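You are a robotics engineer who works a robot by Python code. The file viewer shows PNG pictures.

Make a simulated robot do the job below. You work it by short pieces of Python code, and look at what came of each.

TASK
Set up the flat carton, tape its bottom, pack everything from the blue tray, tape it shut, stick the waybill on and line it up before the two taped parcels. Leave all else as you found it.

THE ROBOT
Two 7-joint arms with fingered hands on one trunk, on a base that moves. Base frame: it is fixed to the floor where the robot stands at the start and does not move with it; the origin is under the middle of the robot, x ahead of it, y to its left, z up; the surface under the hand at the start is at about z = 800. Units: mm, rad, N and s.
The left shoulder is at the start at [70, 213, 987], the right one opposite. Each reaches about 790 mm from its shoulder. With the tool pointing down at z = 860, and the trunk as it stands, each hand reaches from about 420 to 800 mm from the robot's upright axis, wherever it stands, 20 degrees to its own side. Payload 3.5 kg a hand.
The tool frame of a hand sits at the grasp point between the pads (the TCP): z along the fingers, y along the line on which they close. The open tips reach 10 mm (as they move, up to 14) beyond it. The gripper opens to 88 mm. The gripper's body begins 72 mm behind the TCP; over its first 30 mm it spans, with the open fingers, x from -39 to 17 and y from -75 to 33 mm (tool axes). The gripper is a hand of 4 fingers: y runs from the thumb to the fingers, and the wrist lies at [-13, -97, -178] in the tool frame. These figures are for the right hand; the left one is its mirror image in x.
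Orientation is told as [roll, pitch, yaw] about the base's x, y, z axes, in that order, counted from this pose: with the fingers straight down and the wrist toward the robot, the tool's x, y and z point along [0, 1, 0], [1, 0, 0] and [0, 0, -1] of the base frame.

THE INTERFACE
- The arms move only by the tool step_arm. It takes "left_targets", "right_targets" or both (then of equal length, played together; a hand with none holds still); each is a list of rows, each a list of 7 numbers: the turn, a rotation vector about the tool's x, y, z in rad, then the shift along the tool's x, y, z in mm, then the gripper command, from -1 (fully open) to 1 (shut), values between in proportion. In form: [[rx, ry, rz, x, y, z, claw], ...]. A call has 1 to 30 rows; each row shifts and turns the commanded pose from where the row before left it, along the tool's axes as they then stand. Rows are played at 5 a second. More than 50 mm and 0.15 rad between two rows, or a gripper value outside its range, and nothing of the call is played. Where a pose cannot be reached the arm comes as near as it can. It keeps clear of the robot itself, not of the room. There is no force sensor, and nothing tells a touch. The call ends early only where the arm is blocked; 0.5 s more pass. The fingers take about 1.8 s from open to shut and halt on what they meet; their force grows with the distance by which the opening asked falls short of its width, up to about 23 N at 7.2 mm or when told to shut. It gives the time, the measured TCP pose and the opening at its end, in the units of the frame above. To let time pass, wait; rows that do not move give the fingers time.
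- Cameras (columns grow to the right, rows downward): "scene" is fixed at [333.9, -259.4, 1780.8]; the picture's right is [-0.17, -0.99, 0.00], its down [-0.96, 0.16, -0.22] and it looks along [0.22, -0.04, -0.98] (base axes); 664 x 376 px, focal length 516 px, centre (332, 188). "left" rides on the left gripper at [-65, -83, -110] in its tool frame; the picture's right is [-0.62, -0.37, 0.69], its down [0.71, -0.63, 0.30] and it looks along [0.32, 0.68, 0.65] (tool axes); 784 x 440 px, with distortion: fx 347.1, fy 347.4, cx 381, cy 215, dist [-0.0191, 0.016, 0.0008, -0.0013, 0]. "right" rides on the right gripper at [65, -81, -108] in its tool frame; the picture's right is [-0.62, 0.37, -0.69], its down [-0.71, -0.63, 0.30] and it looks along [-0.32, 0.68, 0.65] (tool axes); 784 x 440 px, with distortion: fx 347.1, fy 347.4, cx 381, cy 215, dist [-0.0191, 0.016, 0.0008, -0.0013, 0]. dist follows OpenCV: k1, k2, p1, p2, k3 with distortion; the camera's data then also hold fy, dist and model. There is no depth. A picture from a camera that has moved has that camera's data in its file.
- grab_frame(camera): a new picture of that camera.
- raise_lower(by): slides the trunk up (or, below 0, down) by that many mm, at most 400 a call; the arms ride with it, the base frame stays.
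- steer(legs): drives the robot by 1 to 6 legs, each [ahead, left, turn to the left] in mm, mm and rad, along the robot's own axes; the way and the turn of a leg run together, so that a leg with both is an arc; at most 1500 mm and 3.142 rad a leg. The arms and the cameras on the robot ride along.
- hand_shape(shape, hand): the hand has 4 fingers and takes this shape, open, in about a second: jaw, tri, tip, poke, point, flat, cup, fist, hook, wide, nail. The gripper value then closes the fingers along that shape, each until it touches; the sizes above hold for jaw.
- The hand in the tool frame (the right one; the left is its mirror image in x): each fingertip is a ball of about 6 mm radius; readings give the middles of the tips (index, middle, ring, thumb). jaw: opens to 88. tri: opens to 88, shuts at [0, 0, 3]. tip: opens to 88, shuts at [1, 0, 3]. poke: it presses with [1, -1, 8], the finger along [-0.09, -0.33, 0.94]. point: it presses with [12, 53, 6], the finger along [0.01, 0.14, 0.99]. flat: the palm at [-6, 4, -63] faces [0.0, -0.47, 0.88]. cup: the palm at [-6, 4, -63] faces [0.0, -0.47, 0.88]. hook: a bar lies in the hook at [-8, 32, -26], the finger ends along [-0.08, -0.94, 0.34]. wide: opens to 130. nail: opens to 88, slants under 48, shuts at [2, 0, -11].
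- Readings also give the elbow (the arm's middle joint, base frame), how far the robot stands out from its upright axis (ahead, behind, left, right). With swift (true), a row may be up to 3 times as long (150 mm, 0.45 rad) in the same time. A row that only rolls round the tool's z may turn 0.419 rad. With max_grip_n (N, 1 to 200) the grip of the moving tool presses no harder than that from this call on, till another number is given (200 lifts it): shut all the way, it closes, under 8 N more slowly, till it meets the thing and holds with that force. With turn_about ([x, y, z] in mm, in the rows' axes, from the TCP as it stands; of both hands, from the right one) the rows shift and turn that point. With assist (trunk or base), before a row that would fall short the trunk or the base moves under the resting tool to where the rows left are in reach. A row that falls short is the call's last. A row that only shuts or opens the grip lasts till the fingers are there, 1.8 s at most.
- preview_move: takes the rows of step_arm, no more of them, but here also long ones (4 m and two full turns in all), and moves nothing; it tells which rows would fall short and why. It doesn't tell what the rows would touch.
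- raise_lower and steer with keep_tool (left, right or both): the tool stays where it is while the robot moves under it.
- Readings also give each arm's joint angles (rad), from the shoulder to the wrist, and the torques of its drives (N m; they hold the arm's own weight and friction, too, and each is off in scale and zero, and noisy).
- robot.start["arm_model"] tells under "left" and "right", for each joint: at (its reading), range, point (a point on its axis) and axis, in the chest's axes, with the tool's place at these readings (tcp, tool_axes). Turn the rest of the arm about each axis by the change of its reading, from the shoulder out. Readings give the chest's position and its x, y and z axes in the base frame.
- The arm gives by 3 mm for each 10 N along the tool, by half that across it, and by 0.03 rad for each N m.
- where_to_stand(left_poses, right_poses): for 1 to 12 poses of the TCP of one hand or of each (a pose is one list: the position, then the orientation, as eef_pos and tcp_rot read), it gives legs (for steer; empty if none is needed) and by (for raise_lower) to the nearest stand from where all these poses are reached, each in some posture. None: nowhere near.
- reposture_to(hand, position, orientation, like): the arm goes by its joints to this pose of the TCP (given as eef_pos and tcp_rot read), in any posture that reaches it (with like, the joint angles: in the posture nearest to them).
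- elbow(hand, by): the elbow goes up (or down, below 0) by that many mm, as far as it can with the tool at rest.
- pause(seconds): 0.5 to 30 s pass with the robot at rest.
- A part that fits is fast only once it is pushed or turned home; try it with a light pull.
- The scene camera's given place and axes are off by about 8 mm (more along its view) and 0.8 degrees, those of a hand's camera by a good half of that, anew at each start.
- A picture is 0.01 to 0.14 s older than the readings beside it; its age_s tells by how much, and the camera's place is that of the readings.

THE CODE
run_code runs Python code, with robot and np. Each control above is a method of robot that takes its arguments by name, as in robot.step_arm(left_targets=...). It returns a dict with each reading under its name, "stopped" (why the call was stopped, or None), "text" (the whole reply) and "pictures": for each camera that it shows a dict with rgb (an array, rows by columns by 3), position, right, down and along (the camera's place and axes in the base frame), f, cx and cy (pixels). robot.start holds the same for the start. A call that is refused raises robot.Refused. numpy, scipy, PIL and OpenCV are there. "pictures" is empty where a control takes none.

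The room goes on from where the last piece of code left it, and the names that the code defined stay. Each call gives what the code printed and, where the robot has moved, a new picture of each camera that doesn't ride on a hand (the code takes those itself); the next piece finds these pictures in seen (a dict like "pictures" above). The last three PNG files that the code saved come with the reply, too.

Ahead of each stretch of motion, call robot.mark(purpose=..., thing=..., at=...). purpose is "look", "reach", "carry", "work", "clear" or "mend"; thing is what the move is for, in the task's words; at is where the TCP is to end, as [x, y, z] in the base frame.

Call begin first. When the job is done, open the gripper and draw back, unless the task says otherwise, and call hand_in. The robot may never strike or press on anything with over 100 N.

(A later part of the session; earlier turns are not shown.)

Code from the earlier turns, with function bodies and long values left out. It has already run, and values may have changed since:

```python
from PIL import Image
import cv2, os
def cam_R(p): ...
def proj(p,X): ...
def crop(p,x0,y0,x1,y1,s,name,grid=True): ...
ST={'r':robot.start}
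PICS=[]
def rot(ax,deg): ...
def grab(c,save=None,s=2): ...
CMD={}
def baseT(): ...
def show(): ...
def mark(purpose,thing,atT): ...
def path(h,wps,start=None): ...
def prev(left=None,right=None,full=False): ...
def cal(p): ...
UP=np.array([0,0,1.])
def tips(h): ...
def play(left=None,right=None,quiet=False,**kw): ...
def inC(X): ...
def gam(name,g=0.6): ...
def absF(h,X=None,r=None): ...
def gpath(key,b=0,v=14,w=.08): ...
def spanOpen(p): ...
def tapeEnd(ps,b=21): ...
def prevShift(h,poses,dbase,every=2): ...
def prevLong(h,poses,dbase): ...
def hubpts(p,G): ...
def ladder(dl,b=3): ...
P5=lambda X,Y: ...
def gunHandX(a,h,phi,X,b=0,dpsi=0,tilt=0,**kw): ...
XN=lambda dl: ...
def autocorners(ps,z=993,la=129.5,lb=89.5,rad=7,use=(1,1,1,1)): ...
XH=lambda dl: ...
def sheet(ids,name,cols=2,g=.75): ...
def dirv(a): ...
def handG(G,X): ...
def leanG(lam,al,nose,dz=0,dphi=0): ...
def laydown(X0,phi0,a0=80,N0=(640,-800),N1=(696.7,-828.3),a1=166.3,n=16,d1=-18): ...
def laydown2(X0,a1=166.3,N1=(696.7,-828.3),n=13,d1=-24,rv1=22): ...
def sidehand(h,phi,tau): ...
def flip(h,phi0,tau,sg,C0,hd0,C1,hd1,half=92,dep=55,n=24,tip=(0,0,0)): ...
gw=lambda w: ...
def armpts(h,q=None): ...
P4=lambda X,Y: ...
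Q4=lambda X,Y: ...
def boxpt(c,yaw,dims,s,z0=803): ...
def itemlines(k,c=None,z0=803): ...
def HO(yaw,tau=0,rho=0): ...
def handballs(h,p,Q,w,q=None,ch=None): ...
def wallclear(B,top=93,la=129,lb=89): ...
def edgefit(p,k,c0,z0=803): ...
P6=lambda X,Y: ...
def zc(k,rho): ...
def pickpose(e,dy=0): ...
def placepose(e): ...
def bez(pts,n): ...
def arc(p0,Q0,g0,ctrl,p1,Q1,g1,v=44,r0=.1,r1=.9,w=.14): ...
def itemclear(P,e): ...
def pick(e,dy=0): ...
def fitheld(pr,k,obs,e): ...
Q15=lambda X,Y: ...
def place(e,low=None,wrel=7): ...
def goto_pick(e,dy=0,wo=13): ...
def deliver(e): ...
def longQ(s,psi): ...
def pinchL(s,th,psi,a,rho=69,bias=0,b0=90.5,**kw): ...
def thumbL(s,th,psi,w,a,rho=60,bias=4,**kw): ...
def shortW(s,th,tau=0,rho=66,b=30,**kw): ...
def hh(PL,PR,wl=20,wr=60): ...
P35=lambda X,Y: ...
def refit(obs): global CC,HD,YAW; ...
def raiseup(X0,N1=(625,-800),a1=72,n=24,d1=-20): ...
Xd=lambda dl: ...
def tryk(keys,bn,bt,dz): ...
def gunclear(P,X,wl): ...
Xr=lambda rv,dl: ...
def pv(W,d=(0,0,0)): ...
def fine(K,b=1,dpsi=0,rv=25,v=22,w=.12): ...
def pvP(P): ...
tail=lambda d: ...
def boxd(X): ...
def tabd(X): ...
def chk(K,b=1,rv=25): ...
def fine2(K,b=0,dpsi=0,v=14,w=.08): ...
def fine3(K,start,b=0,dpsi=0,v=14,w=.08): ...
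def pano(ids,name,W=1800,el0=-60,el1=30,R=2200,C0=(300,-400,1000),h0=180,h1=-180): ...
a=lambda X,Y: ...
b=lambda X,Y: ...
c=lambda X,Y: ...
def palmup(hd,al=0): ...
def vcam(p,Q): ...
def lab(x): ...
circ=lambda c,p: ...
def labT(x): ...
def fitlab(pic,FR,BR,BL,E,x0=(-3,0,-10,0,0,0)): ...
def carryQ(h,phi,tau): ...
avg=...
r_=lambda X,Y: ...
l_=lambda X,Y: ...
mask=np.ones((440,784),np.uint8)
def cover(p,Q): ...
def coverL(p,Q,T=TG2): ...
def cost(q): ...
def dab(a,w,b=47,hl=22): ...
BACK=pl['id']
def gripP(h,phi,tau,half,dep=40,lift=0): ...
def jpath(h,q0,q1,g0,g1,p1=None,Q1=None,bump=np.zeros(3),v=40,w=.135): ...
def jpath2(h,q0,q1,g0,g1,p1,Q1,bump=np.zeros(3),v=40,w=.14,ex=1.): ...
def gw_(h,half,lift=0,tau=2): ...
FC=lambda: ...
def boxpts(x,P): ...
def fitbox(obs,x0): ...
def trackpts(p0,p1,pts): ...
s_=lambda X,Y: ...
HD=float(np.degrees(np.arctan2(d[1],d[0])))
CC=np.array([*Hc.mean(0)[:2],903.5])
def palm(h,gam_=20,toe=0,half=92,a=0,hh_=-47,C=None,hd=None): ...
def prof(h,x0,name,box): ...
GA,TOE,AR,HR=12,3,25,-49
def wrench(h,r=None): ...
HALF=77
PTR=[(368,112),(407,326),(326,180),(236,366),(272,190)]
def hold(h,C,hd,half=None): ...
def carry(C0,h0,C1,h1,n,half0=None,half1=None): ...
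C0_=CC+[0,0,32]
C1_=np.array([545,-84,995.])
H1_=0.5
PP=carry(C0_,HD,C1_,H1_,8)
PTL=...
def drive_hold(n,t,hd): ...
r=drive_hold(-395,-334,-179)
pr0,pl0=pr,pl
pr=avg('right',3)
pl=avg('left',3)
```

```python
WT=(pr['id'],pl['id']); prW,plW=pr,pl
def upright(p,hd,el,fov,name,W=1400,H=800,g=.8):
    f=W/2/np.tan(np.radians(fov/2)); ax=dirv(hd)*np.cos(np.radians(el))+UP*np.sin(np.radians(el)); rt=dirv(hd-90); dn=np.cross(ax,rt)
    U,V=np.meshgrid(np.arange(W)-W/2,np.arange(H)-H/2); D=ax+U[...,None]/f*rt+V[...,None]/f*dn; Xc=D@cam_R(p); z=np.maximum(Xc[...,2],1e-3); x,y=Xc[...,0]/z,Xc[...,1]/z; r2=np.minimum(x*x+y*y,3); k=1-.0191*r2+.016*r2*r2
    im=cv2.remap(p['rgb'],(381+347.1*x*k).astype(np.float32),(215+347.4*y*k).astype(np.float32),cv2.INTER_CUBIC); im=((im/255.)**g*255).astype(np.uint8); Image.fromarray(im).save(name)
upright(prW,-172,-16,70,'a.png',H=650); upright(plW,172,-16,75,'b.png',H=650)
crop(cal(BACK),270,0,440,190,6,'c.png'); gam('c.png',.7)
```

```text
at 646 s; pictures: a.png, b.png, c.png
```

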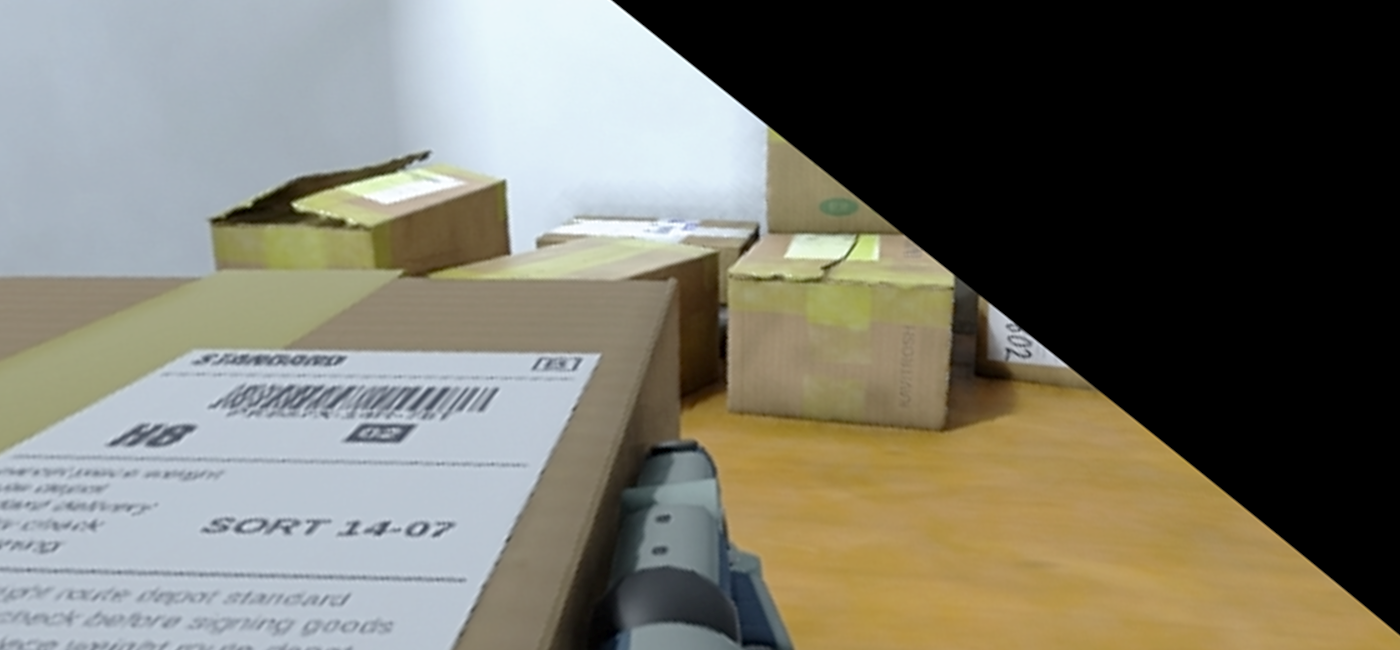

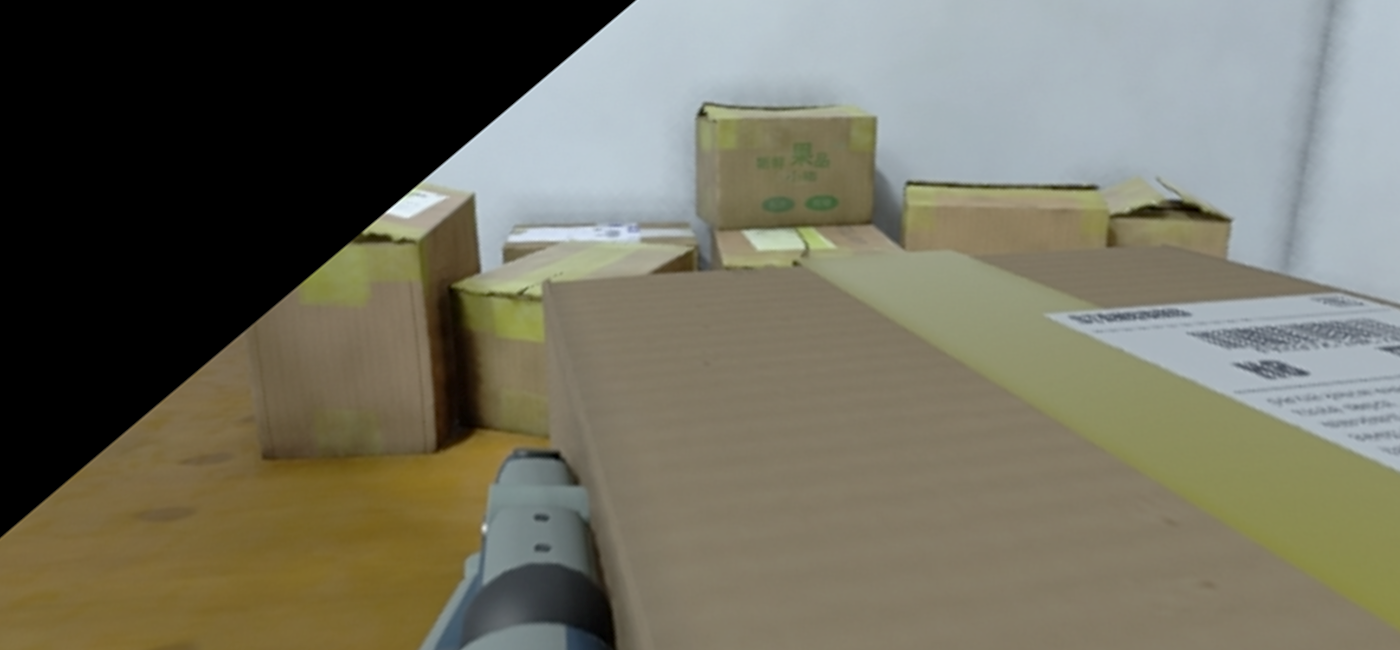

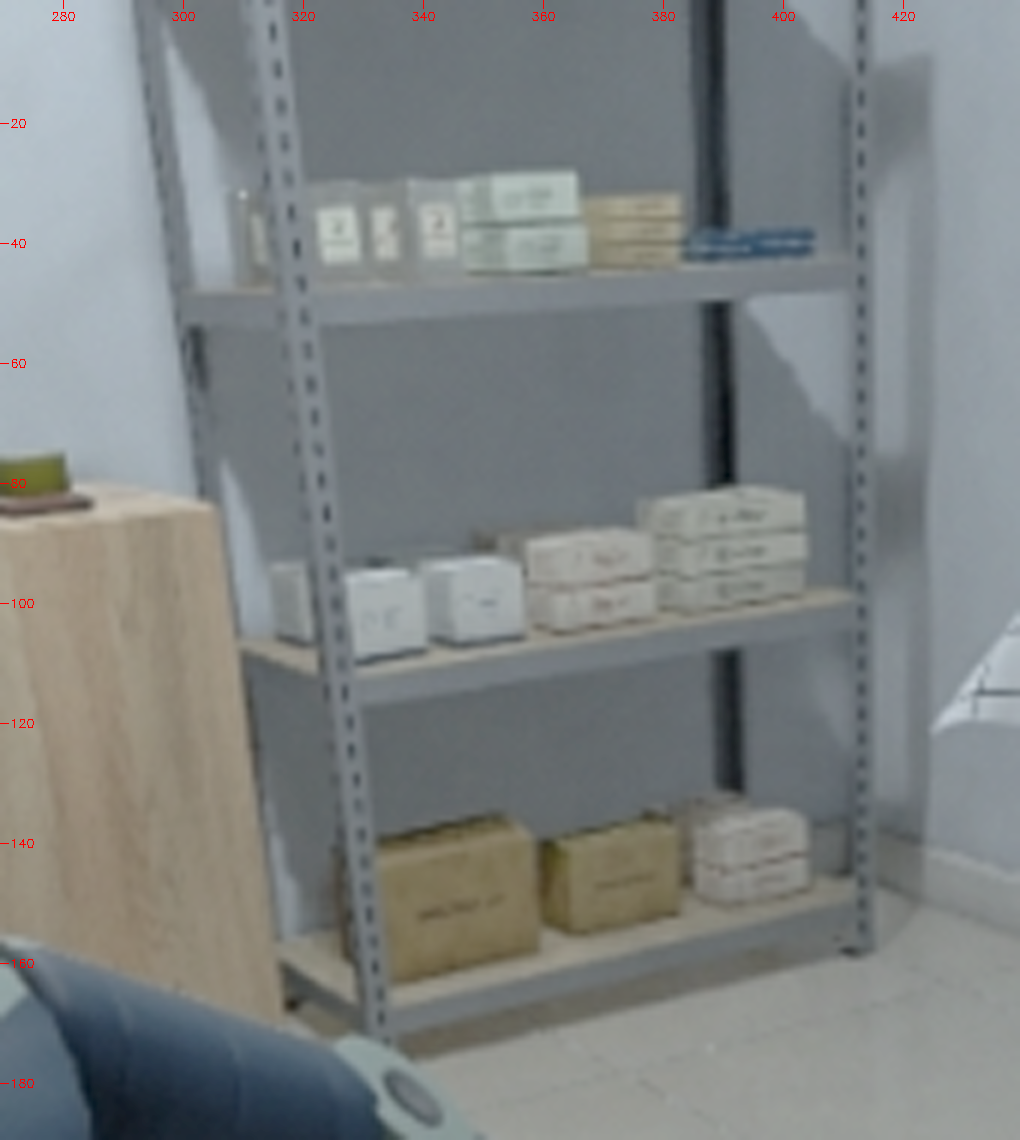

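```python
def views(X,maxd=1400,n=40):
    out=[]
    for p in PICS:
        if p['cam']=='scene': continue
        q=cal(p); d=np.array(X)-q['position']; z=d@q['along']
        if z<80 or np.linalg.norm(d)>maxd or z/np.linalg.norm(d)<.6: continue
        u=proj(q,X)[0]
        if not(15<u[0]<770 and 15<u[1]<425): continue
        m=mask if p['cam']=='right' else mask[:,::-1]
        if m[int(u[1]),int(u[0])]==0: continue
        if any(np.linalg.norm(q['position']-o[3])<60 for o in out): continue
        out.append((round(np.linalg.norm(d)),p['id'],u.round().astype(int).tolist(),q['position']))
    return sorted(out,key=lambda o:o[0])[:n]
def tiles(V,name,size=420,half=260,cols=4):
    ims=[]
    for d,i,u,_ in V:
        r=int(347*half/d); im=cv2.copyMakeBorder(PICS[i]['rgb'],400,400,400,400,cv2.BORDER_CONSTANT)[u[1]+400-r:u[1]+400+r,u[0]+400-r:u[0]+400+r]
        im=((cv2.resize(im,(size,size),interpolation=cv2.INTER_CUBIC)/255.)**.75*255).astype(np.uint8).copy(); cv2.putText(im,str(i),(5,22),0,.7,(255,0,0),2); ims.append(im)
    while len(ims)%cols: ims.append(ims[0]*0)
    Image.fromarray(np.vstack([np.hstack(ims[i:i+cols]) for i in range(0,len(ims),cols)])).save(name)
VR=views([810,-1055,870]); VL=views([890,225,890]); print([v[:2] for v in VR]); print([v[:2] for v in VL])
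tiles(VR[:12],'a.png',380); tiles(VL[:12],'b.png',380)
```

```text
[(762, 8), (1028, 106), (1057, 446), (1060, 126), (1094, 486), (1144, 430), (1156, 545), (1161, 336), (1179, 333), (1202, 77), (1205, 353), (1214, 168), (1218, 507), (1274, 275), (1282, 69), (1293, 272), (1320, 381)]
[(542, 104), (546, 50), (550, 25), (566, 51), (575, 59), (596, 332), (605, 43), (613, 156), (626, 36), (640, 3), (647, 198), (649, 238), (649, 544), (650, 55), (667, 57), (670, 344), (674, 30), (675, 62), (677, 244), (687, 40), (689, 24), (697, 21), (707, 202), (717, 349), (719, 398), (727, 317), (737, 169), (737, 273), (781, 247), (1055, 264), (1139, 135), (1152, 133), (1171, 397), (1177, 401)]
at 646 s; pictures: a.png, b.png
```

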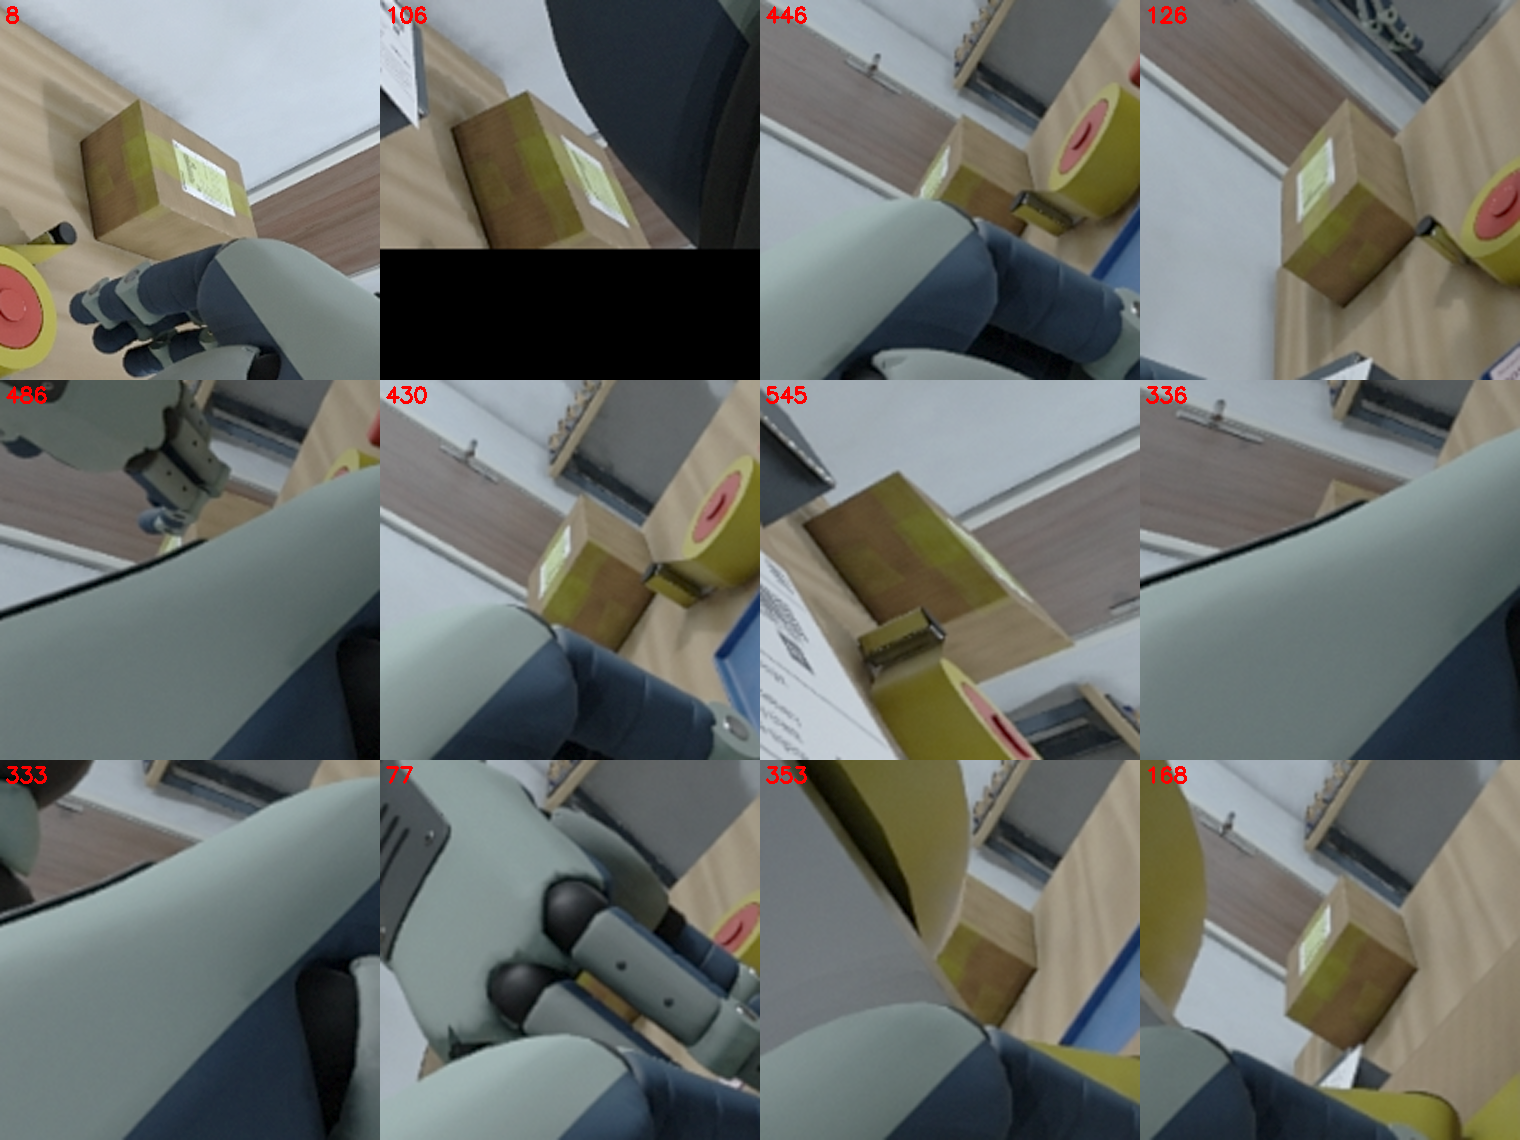

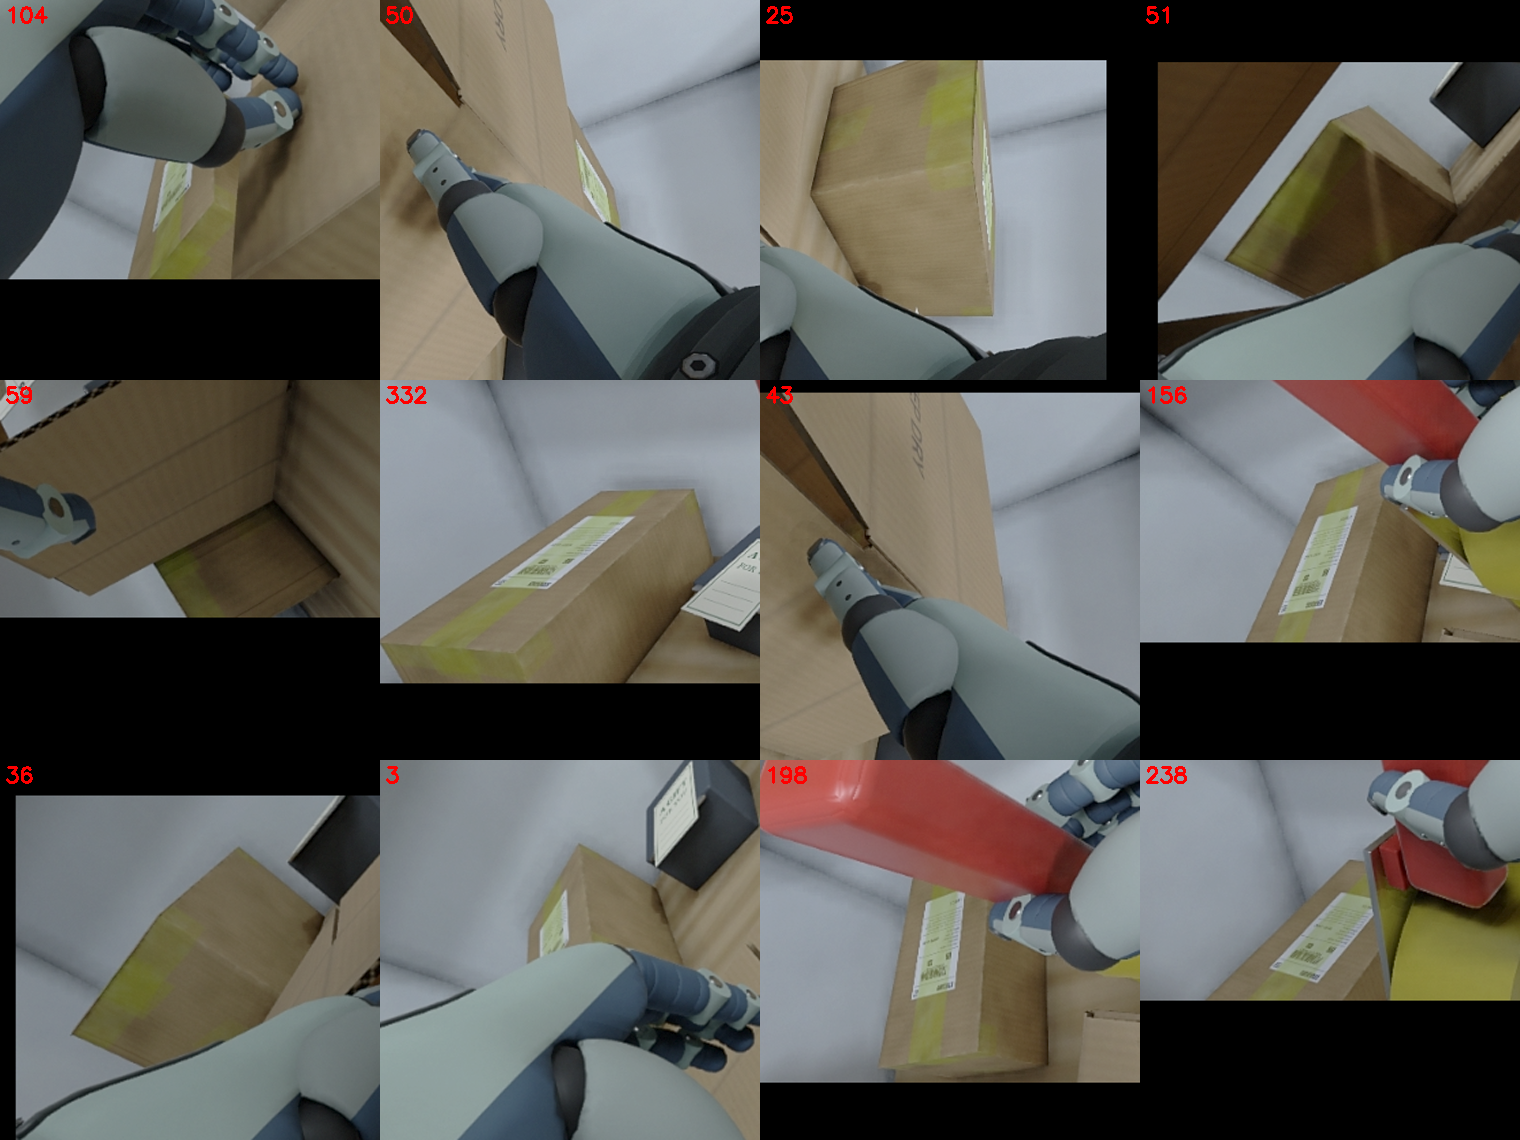

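```python
def topview(pics,z,n0,n1,t0,t1,s,name,g=.8):
    N,T_=np.meshgrid(np.arange(n1,n0,-s),np.arange(t1,t0,-s),indexing='ij'); X=np.stack([N,T_,np.full(N.shape,z)],-1).astype(float); out=np.zeros((*N.shape,3),np.uint8)
    for p,m in pics:
        Xc=(X-p['position'])@cam_R(p); zz=np.maximum(Xc[...,2],1e-3); x,y=Xc[...,0]/zz,Xc[...,1]/zz; r2=np.minimum(x*x+y*y,3); k=1-.0191*r2+.016*r2*r2; u=381+347.1*x*k; v=215+347.4*y*k
        ok=(Xc[...,2]>1)&(u>0)&(u<783)&(v>0)&(v<439); ok&=m[np.clip(v,0,439).astype(int),np.clip(u,0,783).astype(int)]>0
        im=cv2.remap(p['rgb'],np.clip(u,-1,785).astype(np.float32),np.clip(v,-1,441).astype(np.float32),cv2.INTER_LINEAR); out[ok]=im[ok]
    out=((out/255.)**g*255).astype(np.uint8).copy()
    for n in range(int(np.ceil(n0/200))*200,n1,200): cv2.putText(out,str(n),(0,int((n1-n)/s)+4),0,.4,(255,0,0),1)
    for t in range(int(np.ceil(t0/200))*200,t1,200): cv2.putText(out,str(t),(int((t1-t)/s)-12,12),0,.4,(255,0,0),1)
    Image.fromarray(out).save(name)
mR=np.ones((440,784),np.uint8); cv2.fillPoly(mR,[np.array([(376,76),(410,120),(430,120),(480,160),(510,162),(680,252),(784,236),(784,440),(80,440),(198,226),(300,136)])],0)
mL=np.ones((440,784),np.uint8); cv2.fillPoly(mL,[np.array([(386,70),(470,135),(580,240),(692,440),(0,440),(0,255),(160,185),(250,150),(330,113),(350,115)])],0)
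topview([(plW,mL),(prW,mR)],740,-2000,-900,-1000,450,1.2,'a.png')
sheet([6,282,321,329,278,89],'b.png')
```

```text
at 646 s; pictures: a.png, b.png
```

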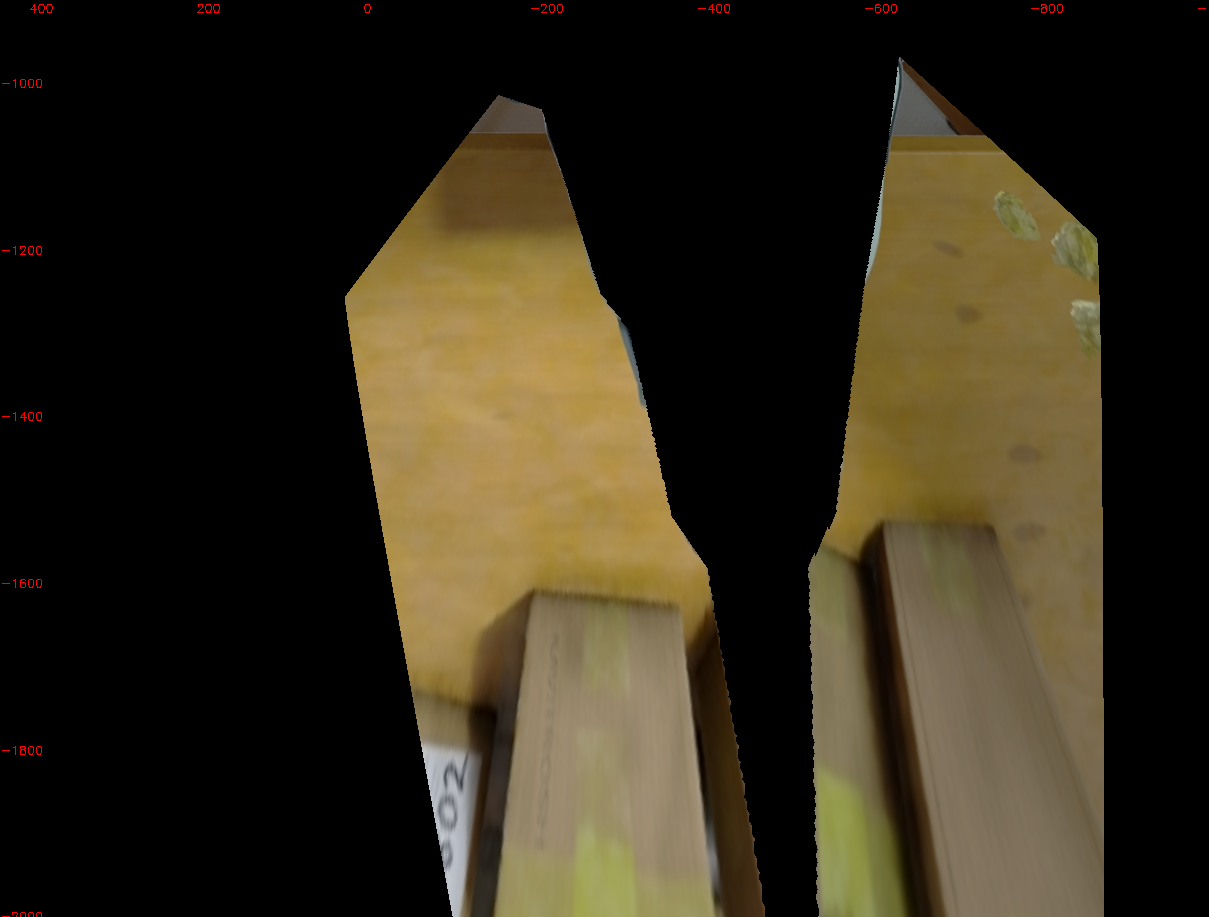

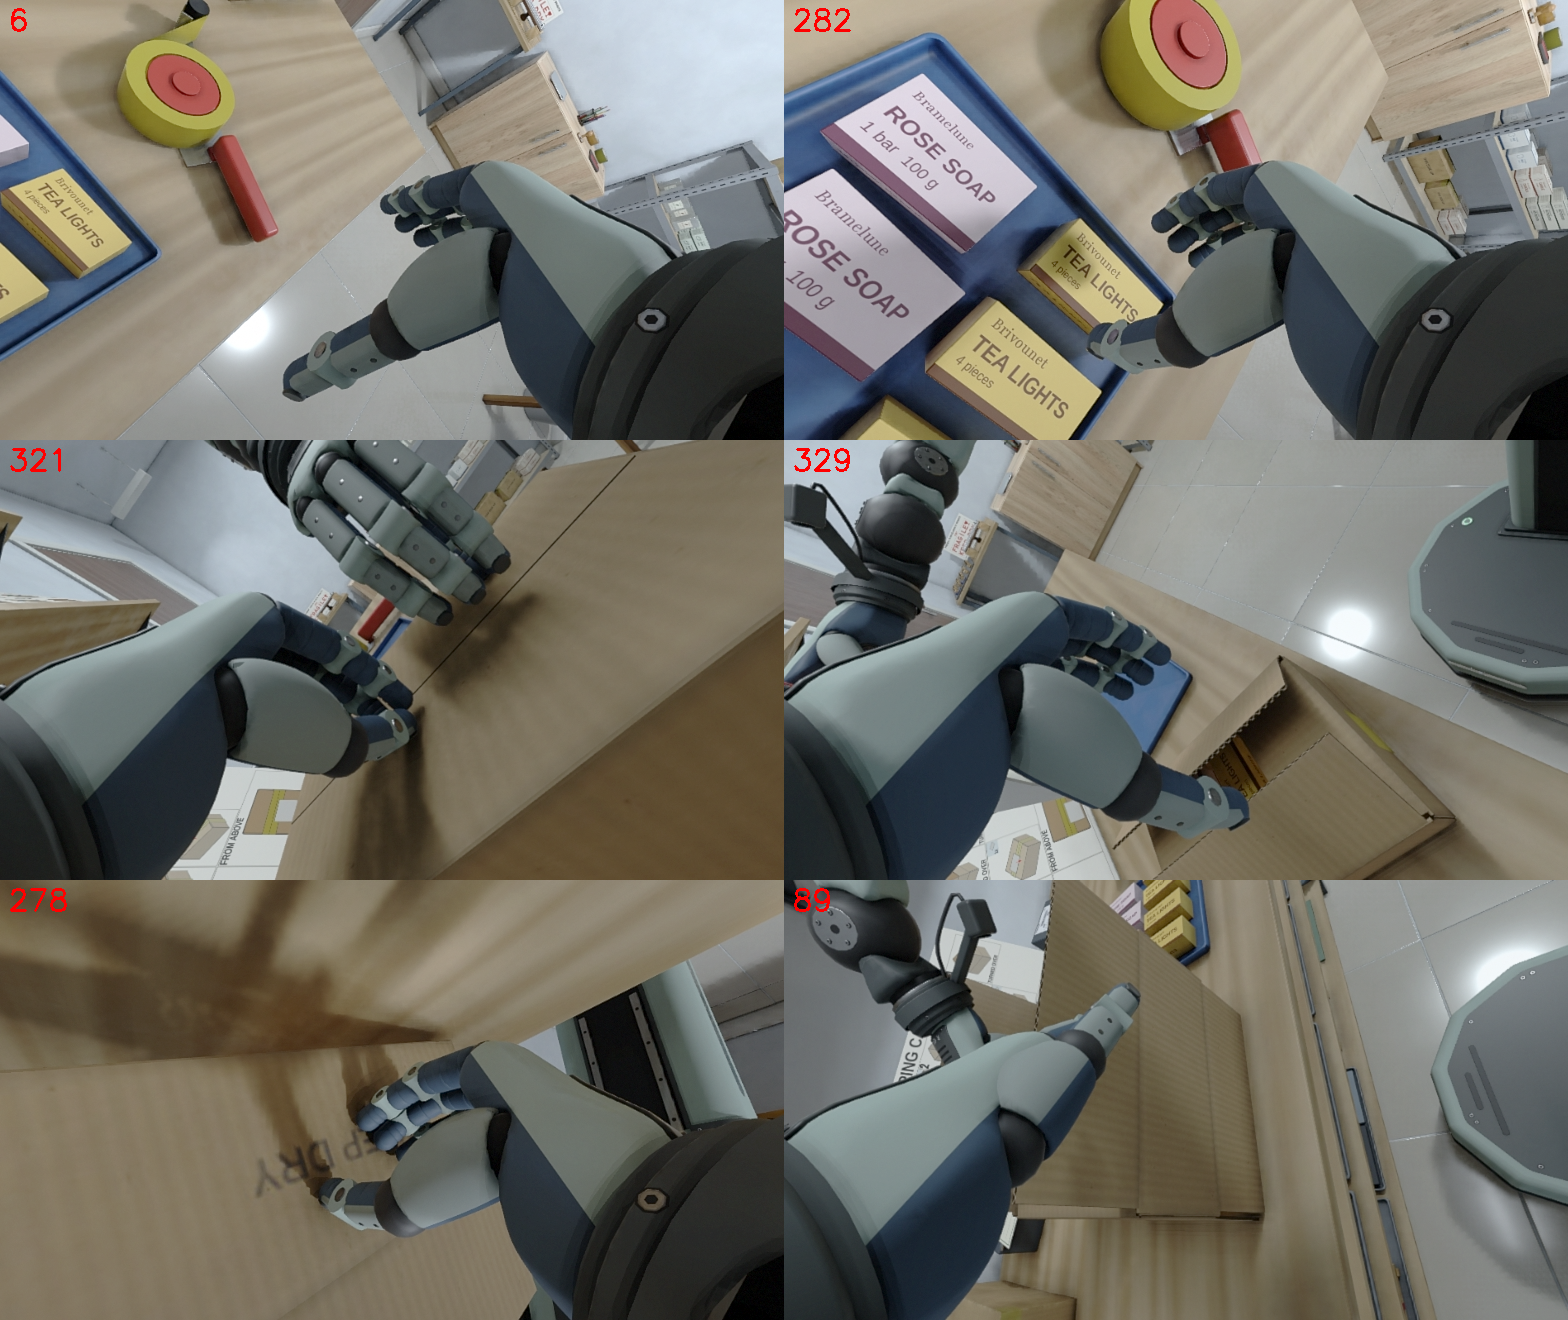

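```python
import inspect
print(baseT())
pS=grab('scene','s.png'); pR=grab('right','r.png'); pL=grab('left','l.png')
```

```text
(np.float64(-402.4676826063519), np.float64(-349.89783431377896), np.float64(3.2218342883553186))
at 646 s; pictures: s.png, r.png, l.png
```

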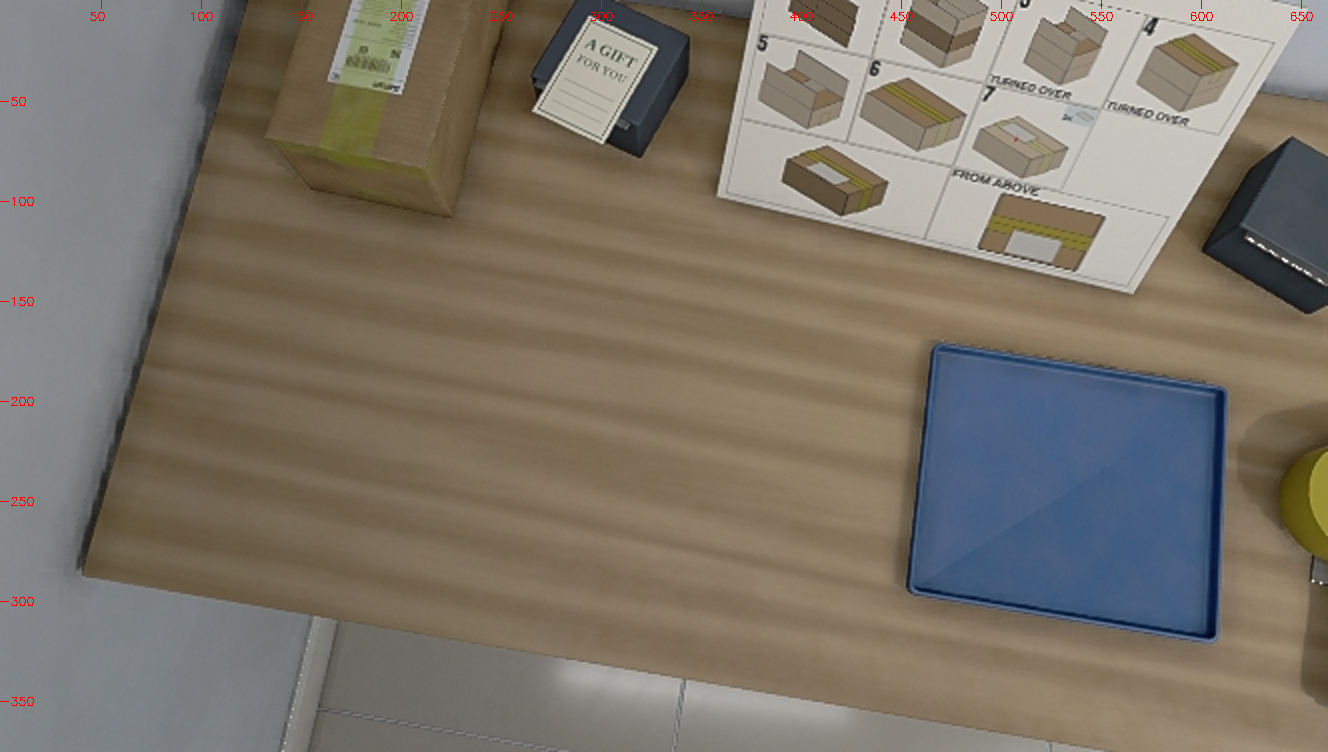

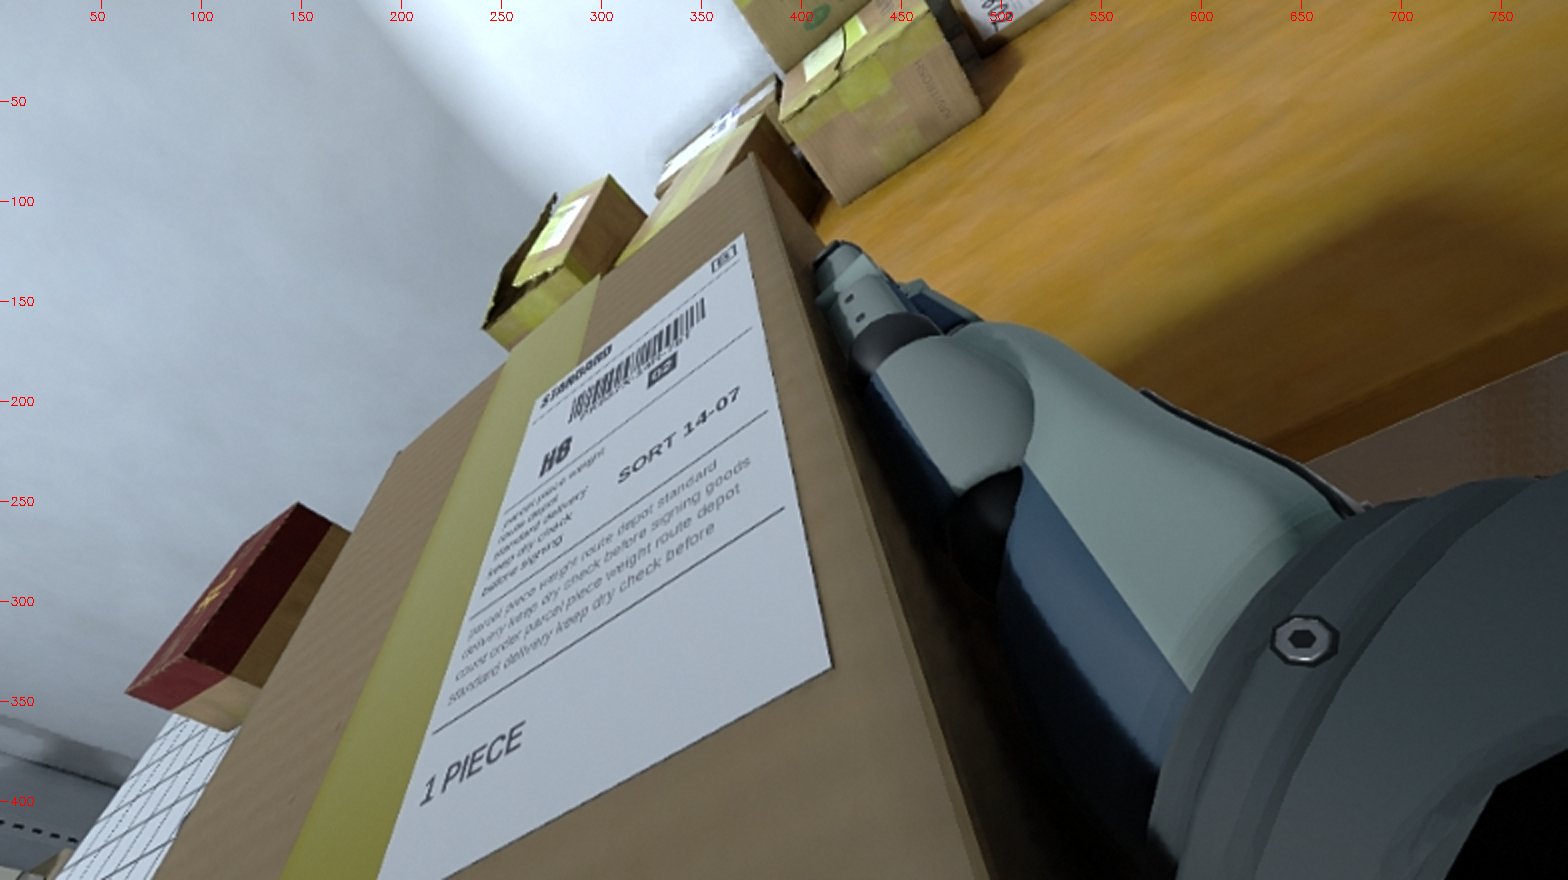

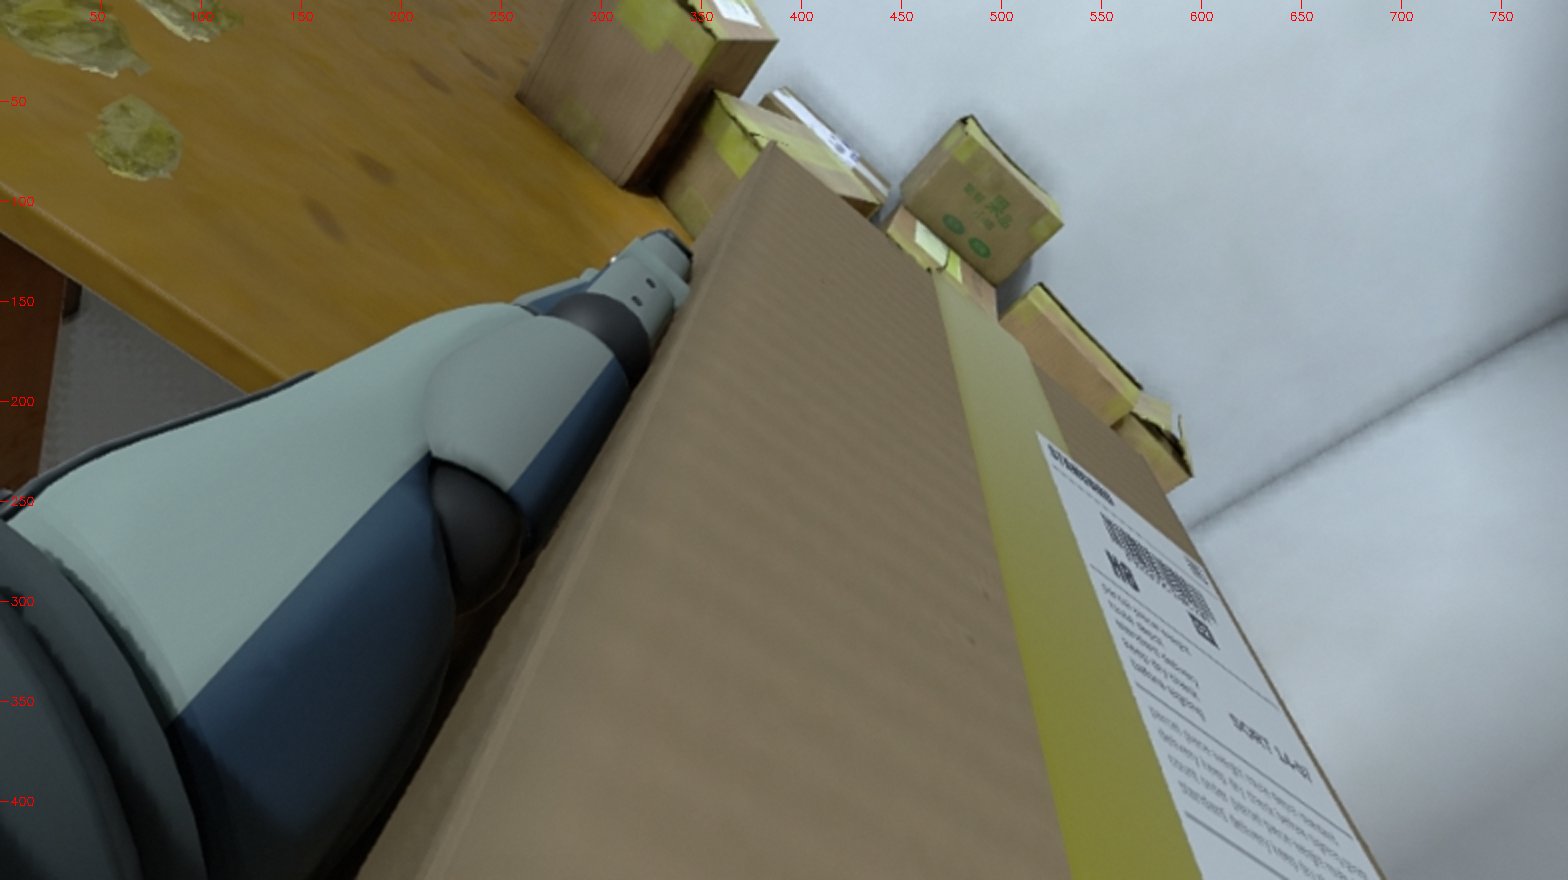

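```python
V=views([880,223,860]); print([(v[0],v[1]) for v in V]); tiles(V[:12],'a.png',half=300)
V=views([806,-1055,850]); print([(v[0],v[1]) for v in V]); tiles(V[:12],'b.png',half=300)
pano(range(0,len(PICS)),'c.png')
```

```text
[(544, 50), (544, 104), (545, 25), (556, 51), (567, 59), (603, 332), (605, 43), (617, 36), (625, 156), (639, 3), (644, 544), (646, 74), (649, 55), (661, 238), (662, 198), (663, 57), (666, 62), (667, 30), (674, 344), (680, 24), (685, 40), (685, 244), (714, 14), (719, 506), (720, 349), (739, 273), (743, 169), (790, 247), (1061, 264), (1141, 127), (1166, 268), (1175, 397)]
[(513, 125), (769, 8), (1032, 106), (1059, 446), (1065, 126), (1095, 486), (1146, 430), (1156, 545), (1163, 336), (1206, 77), (1206, 353), (1217, 168), (1218, 507), (1276, 275), (1286, 69), (1296, 272), (1322, 381)]
at 646 s; pictures: a.png, b.png, c.png
```

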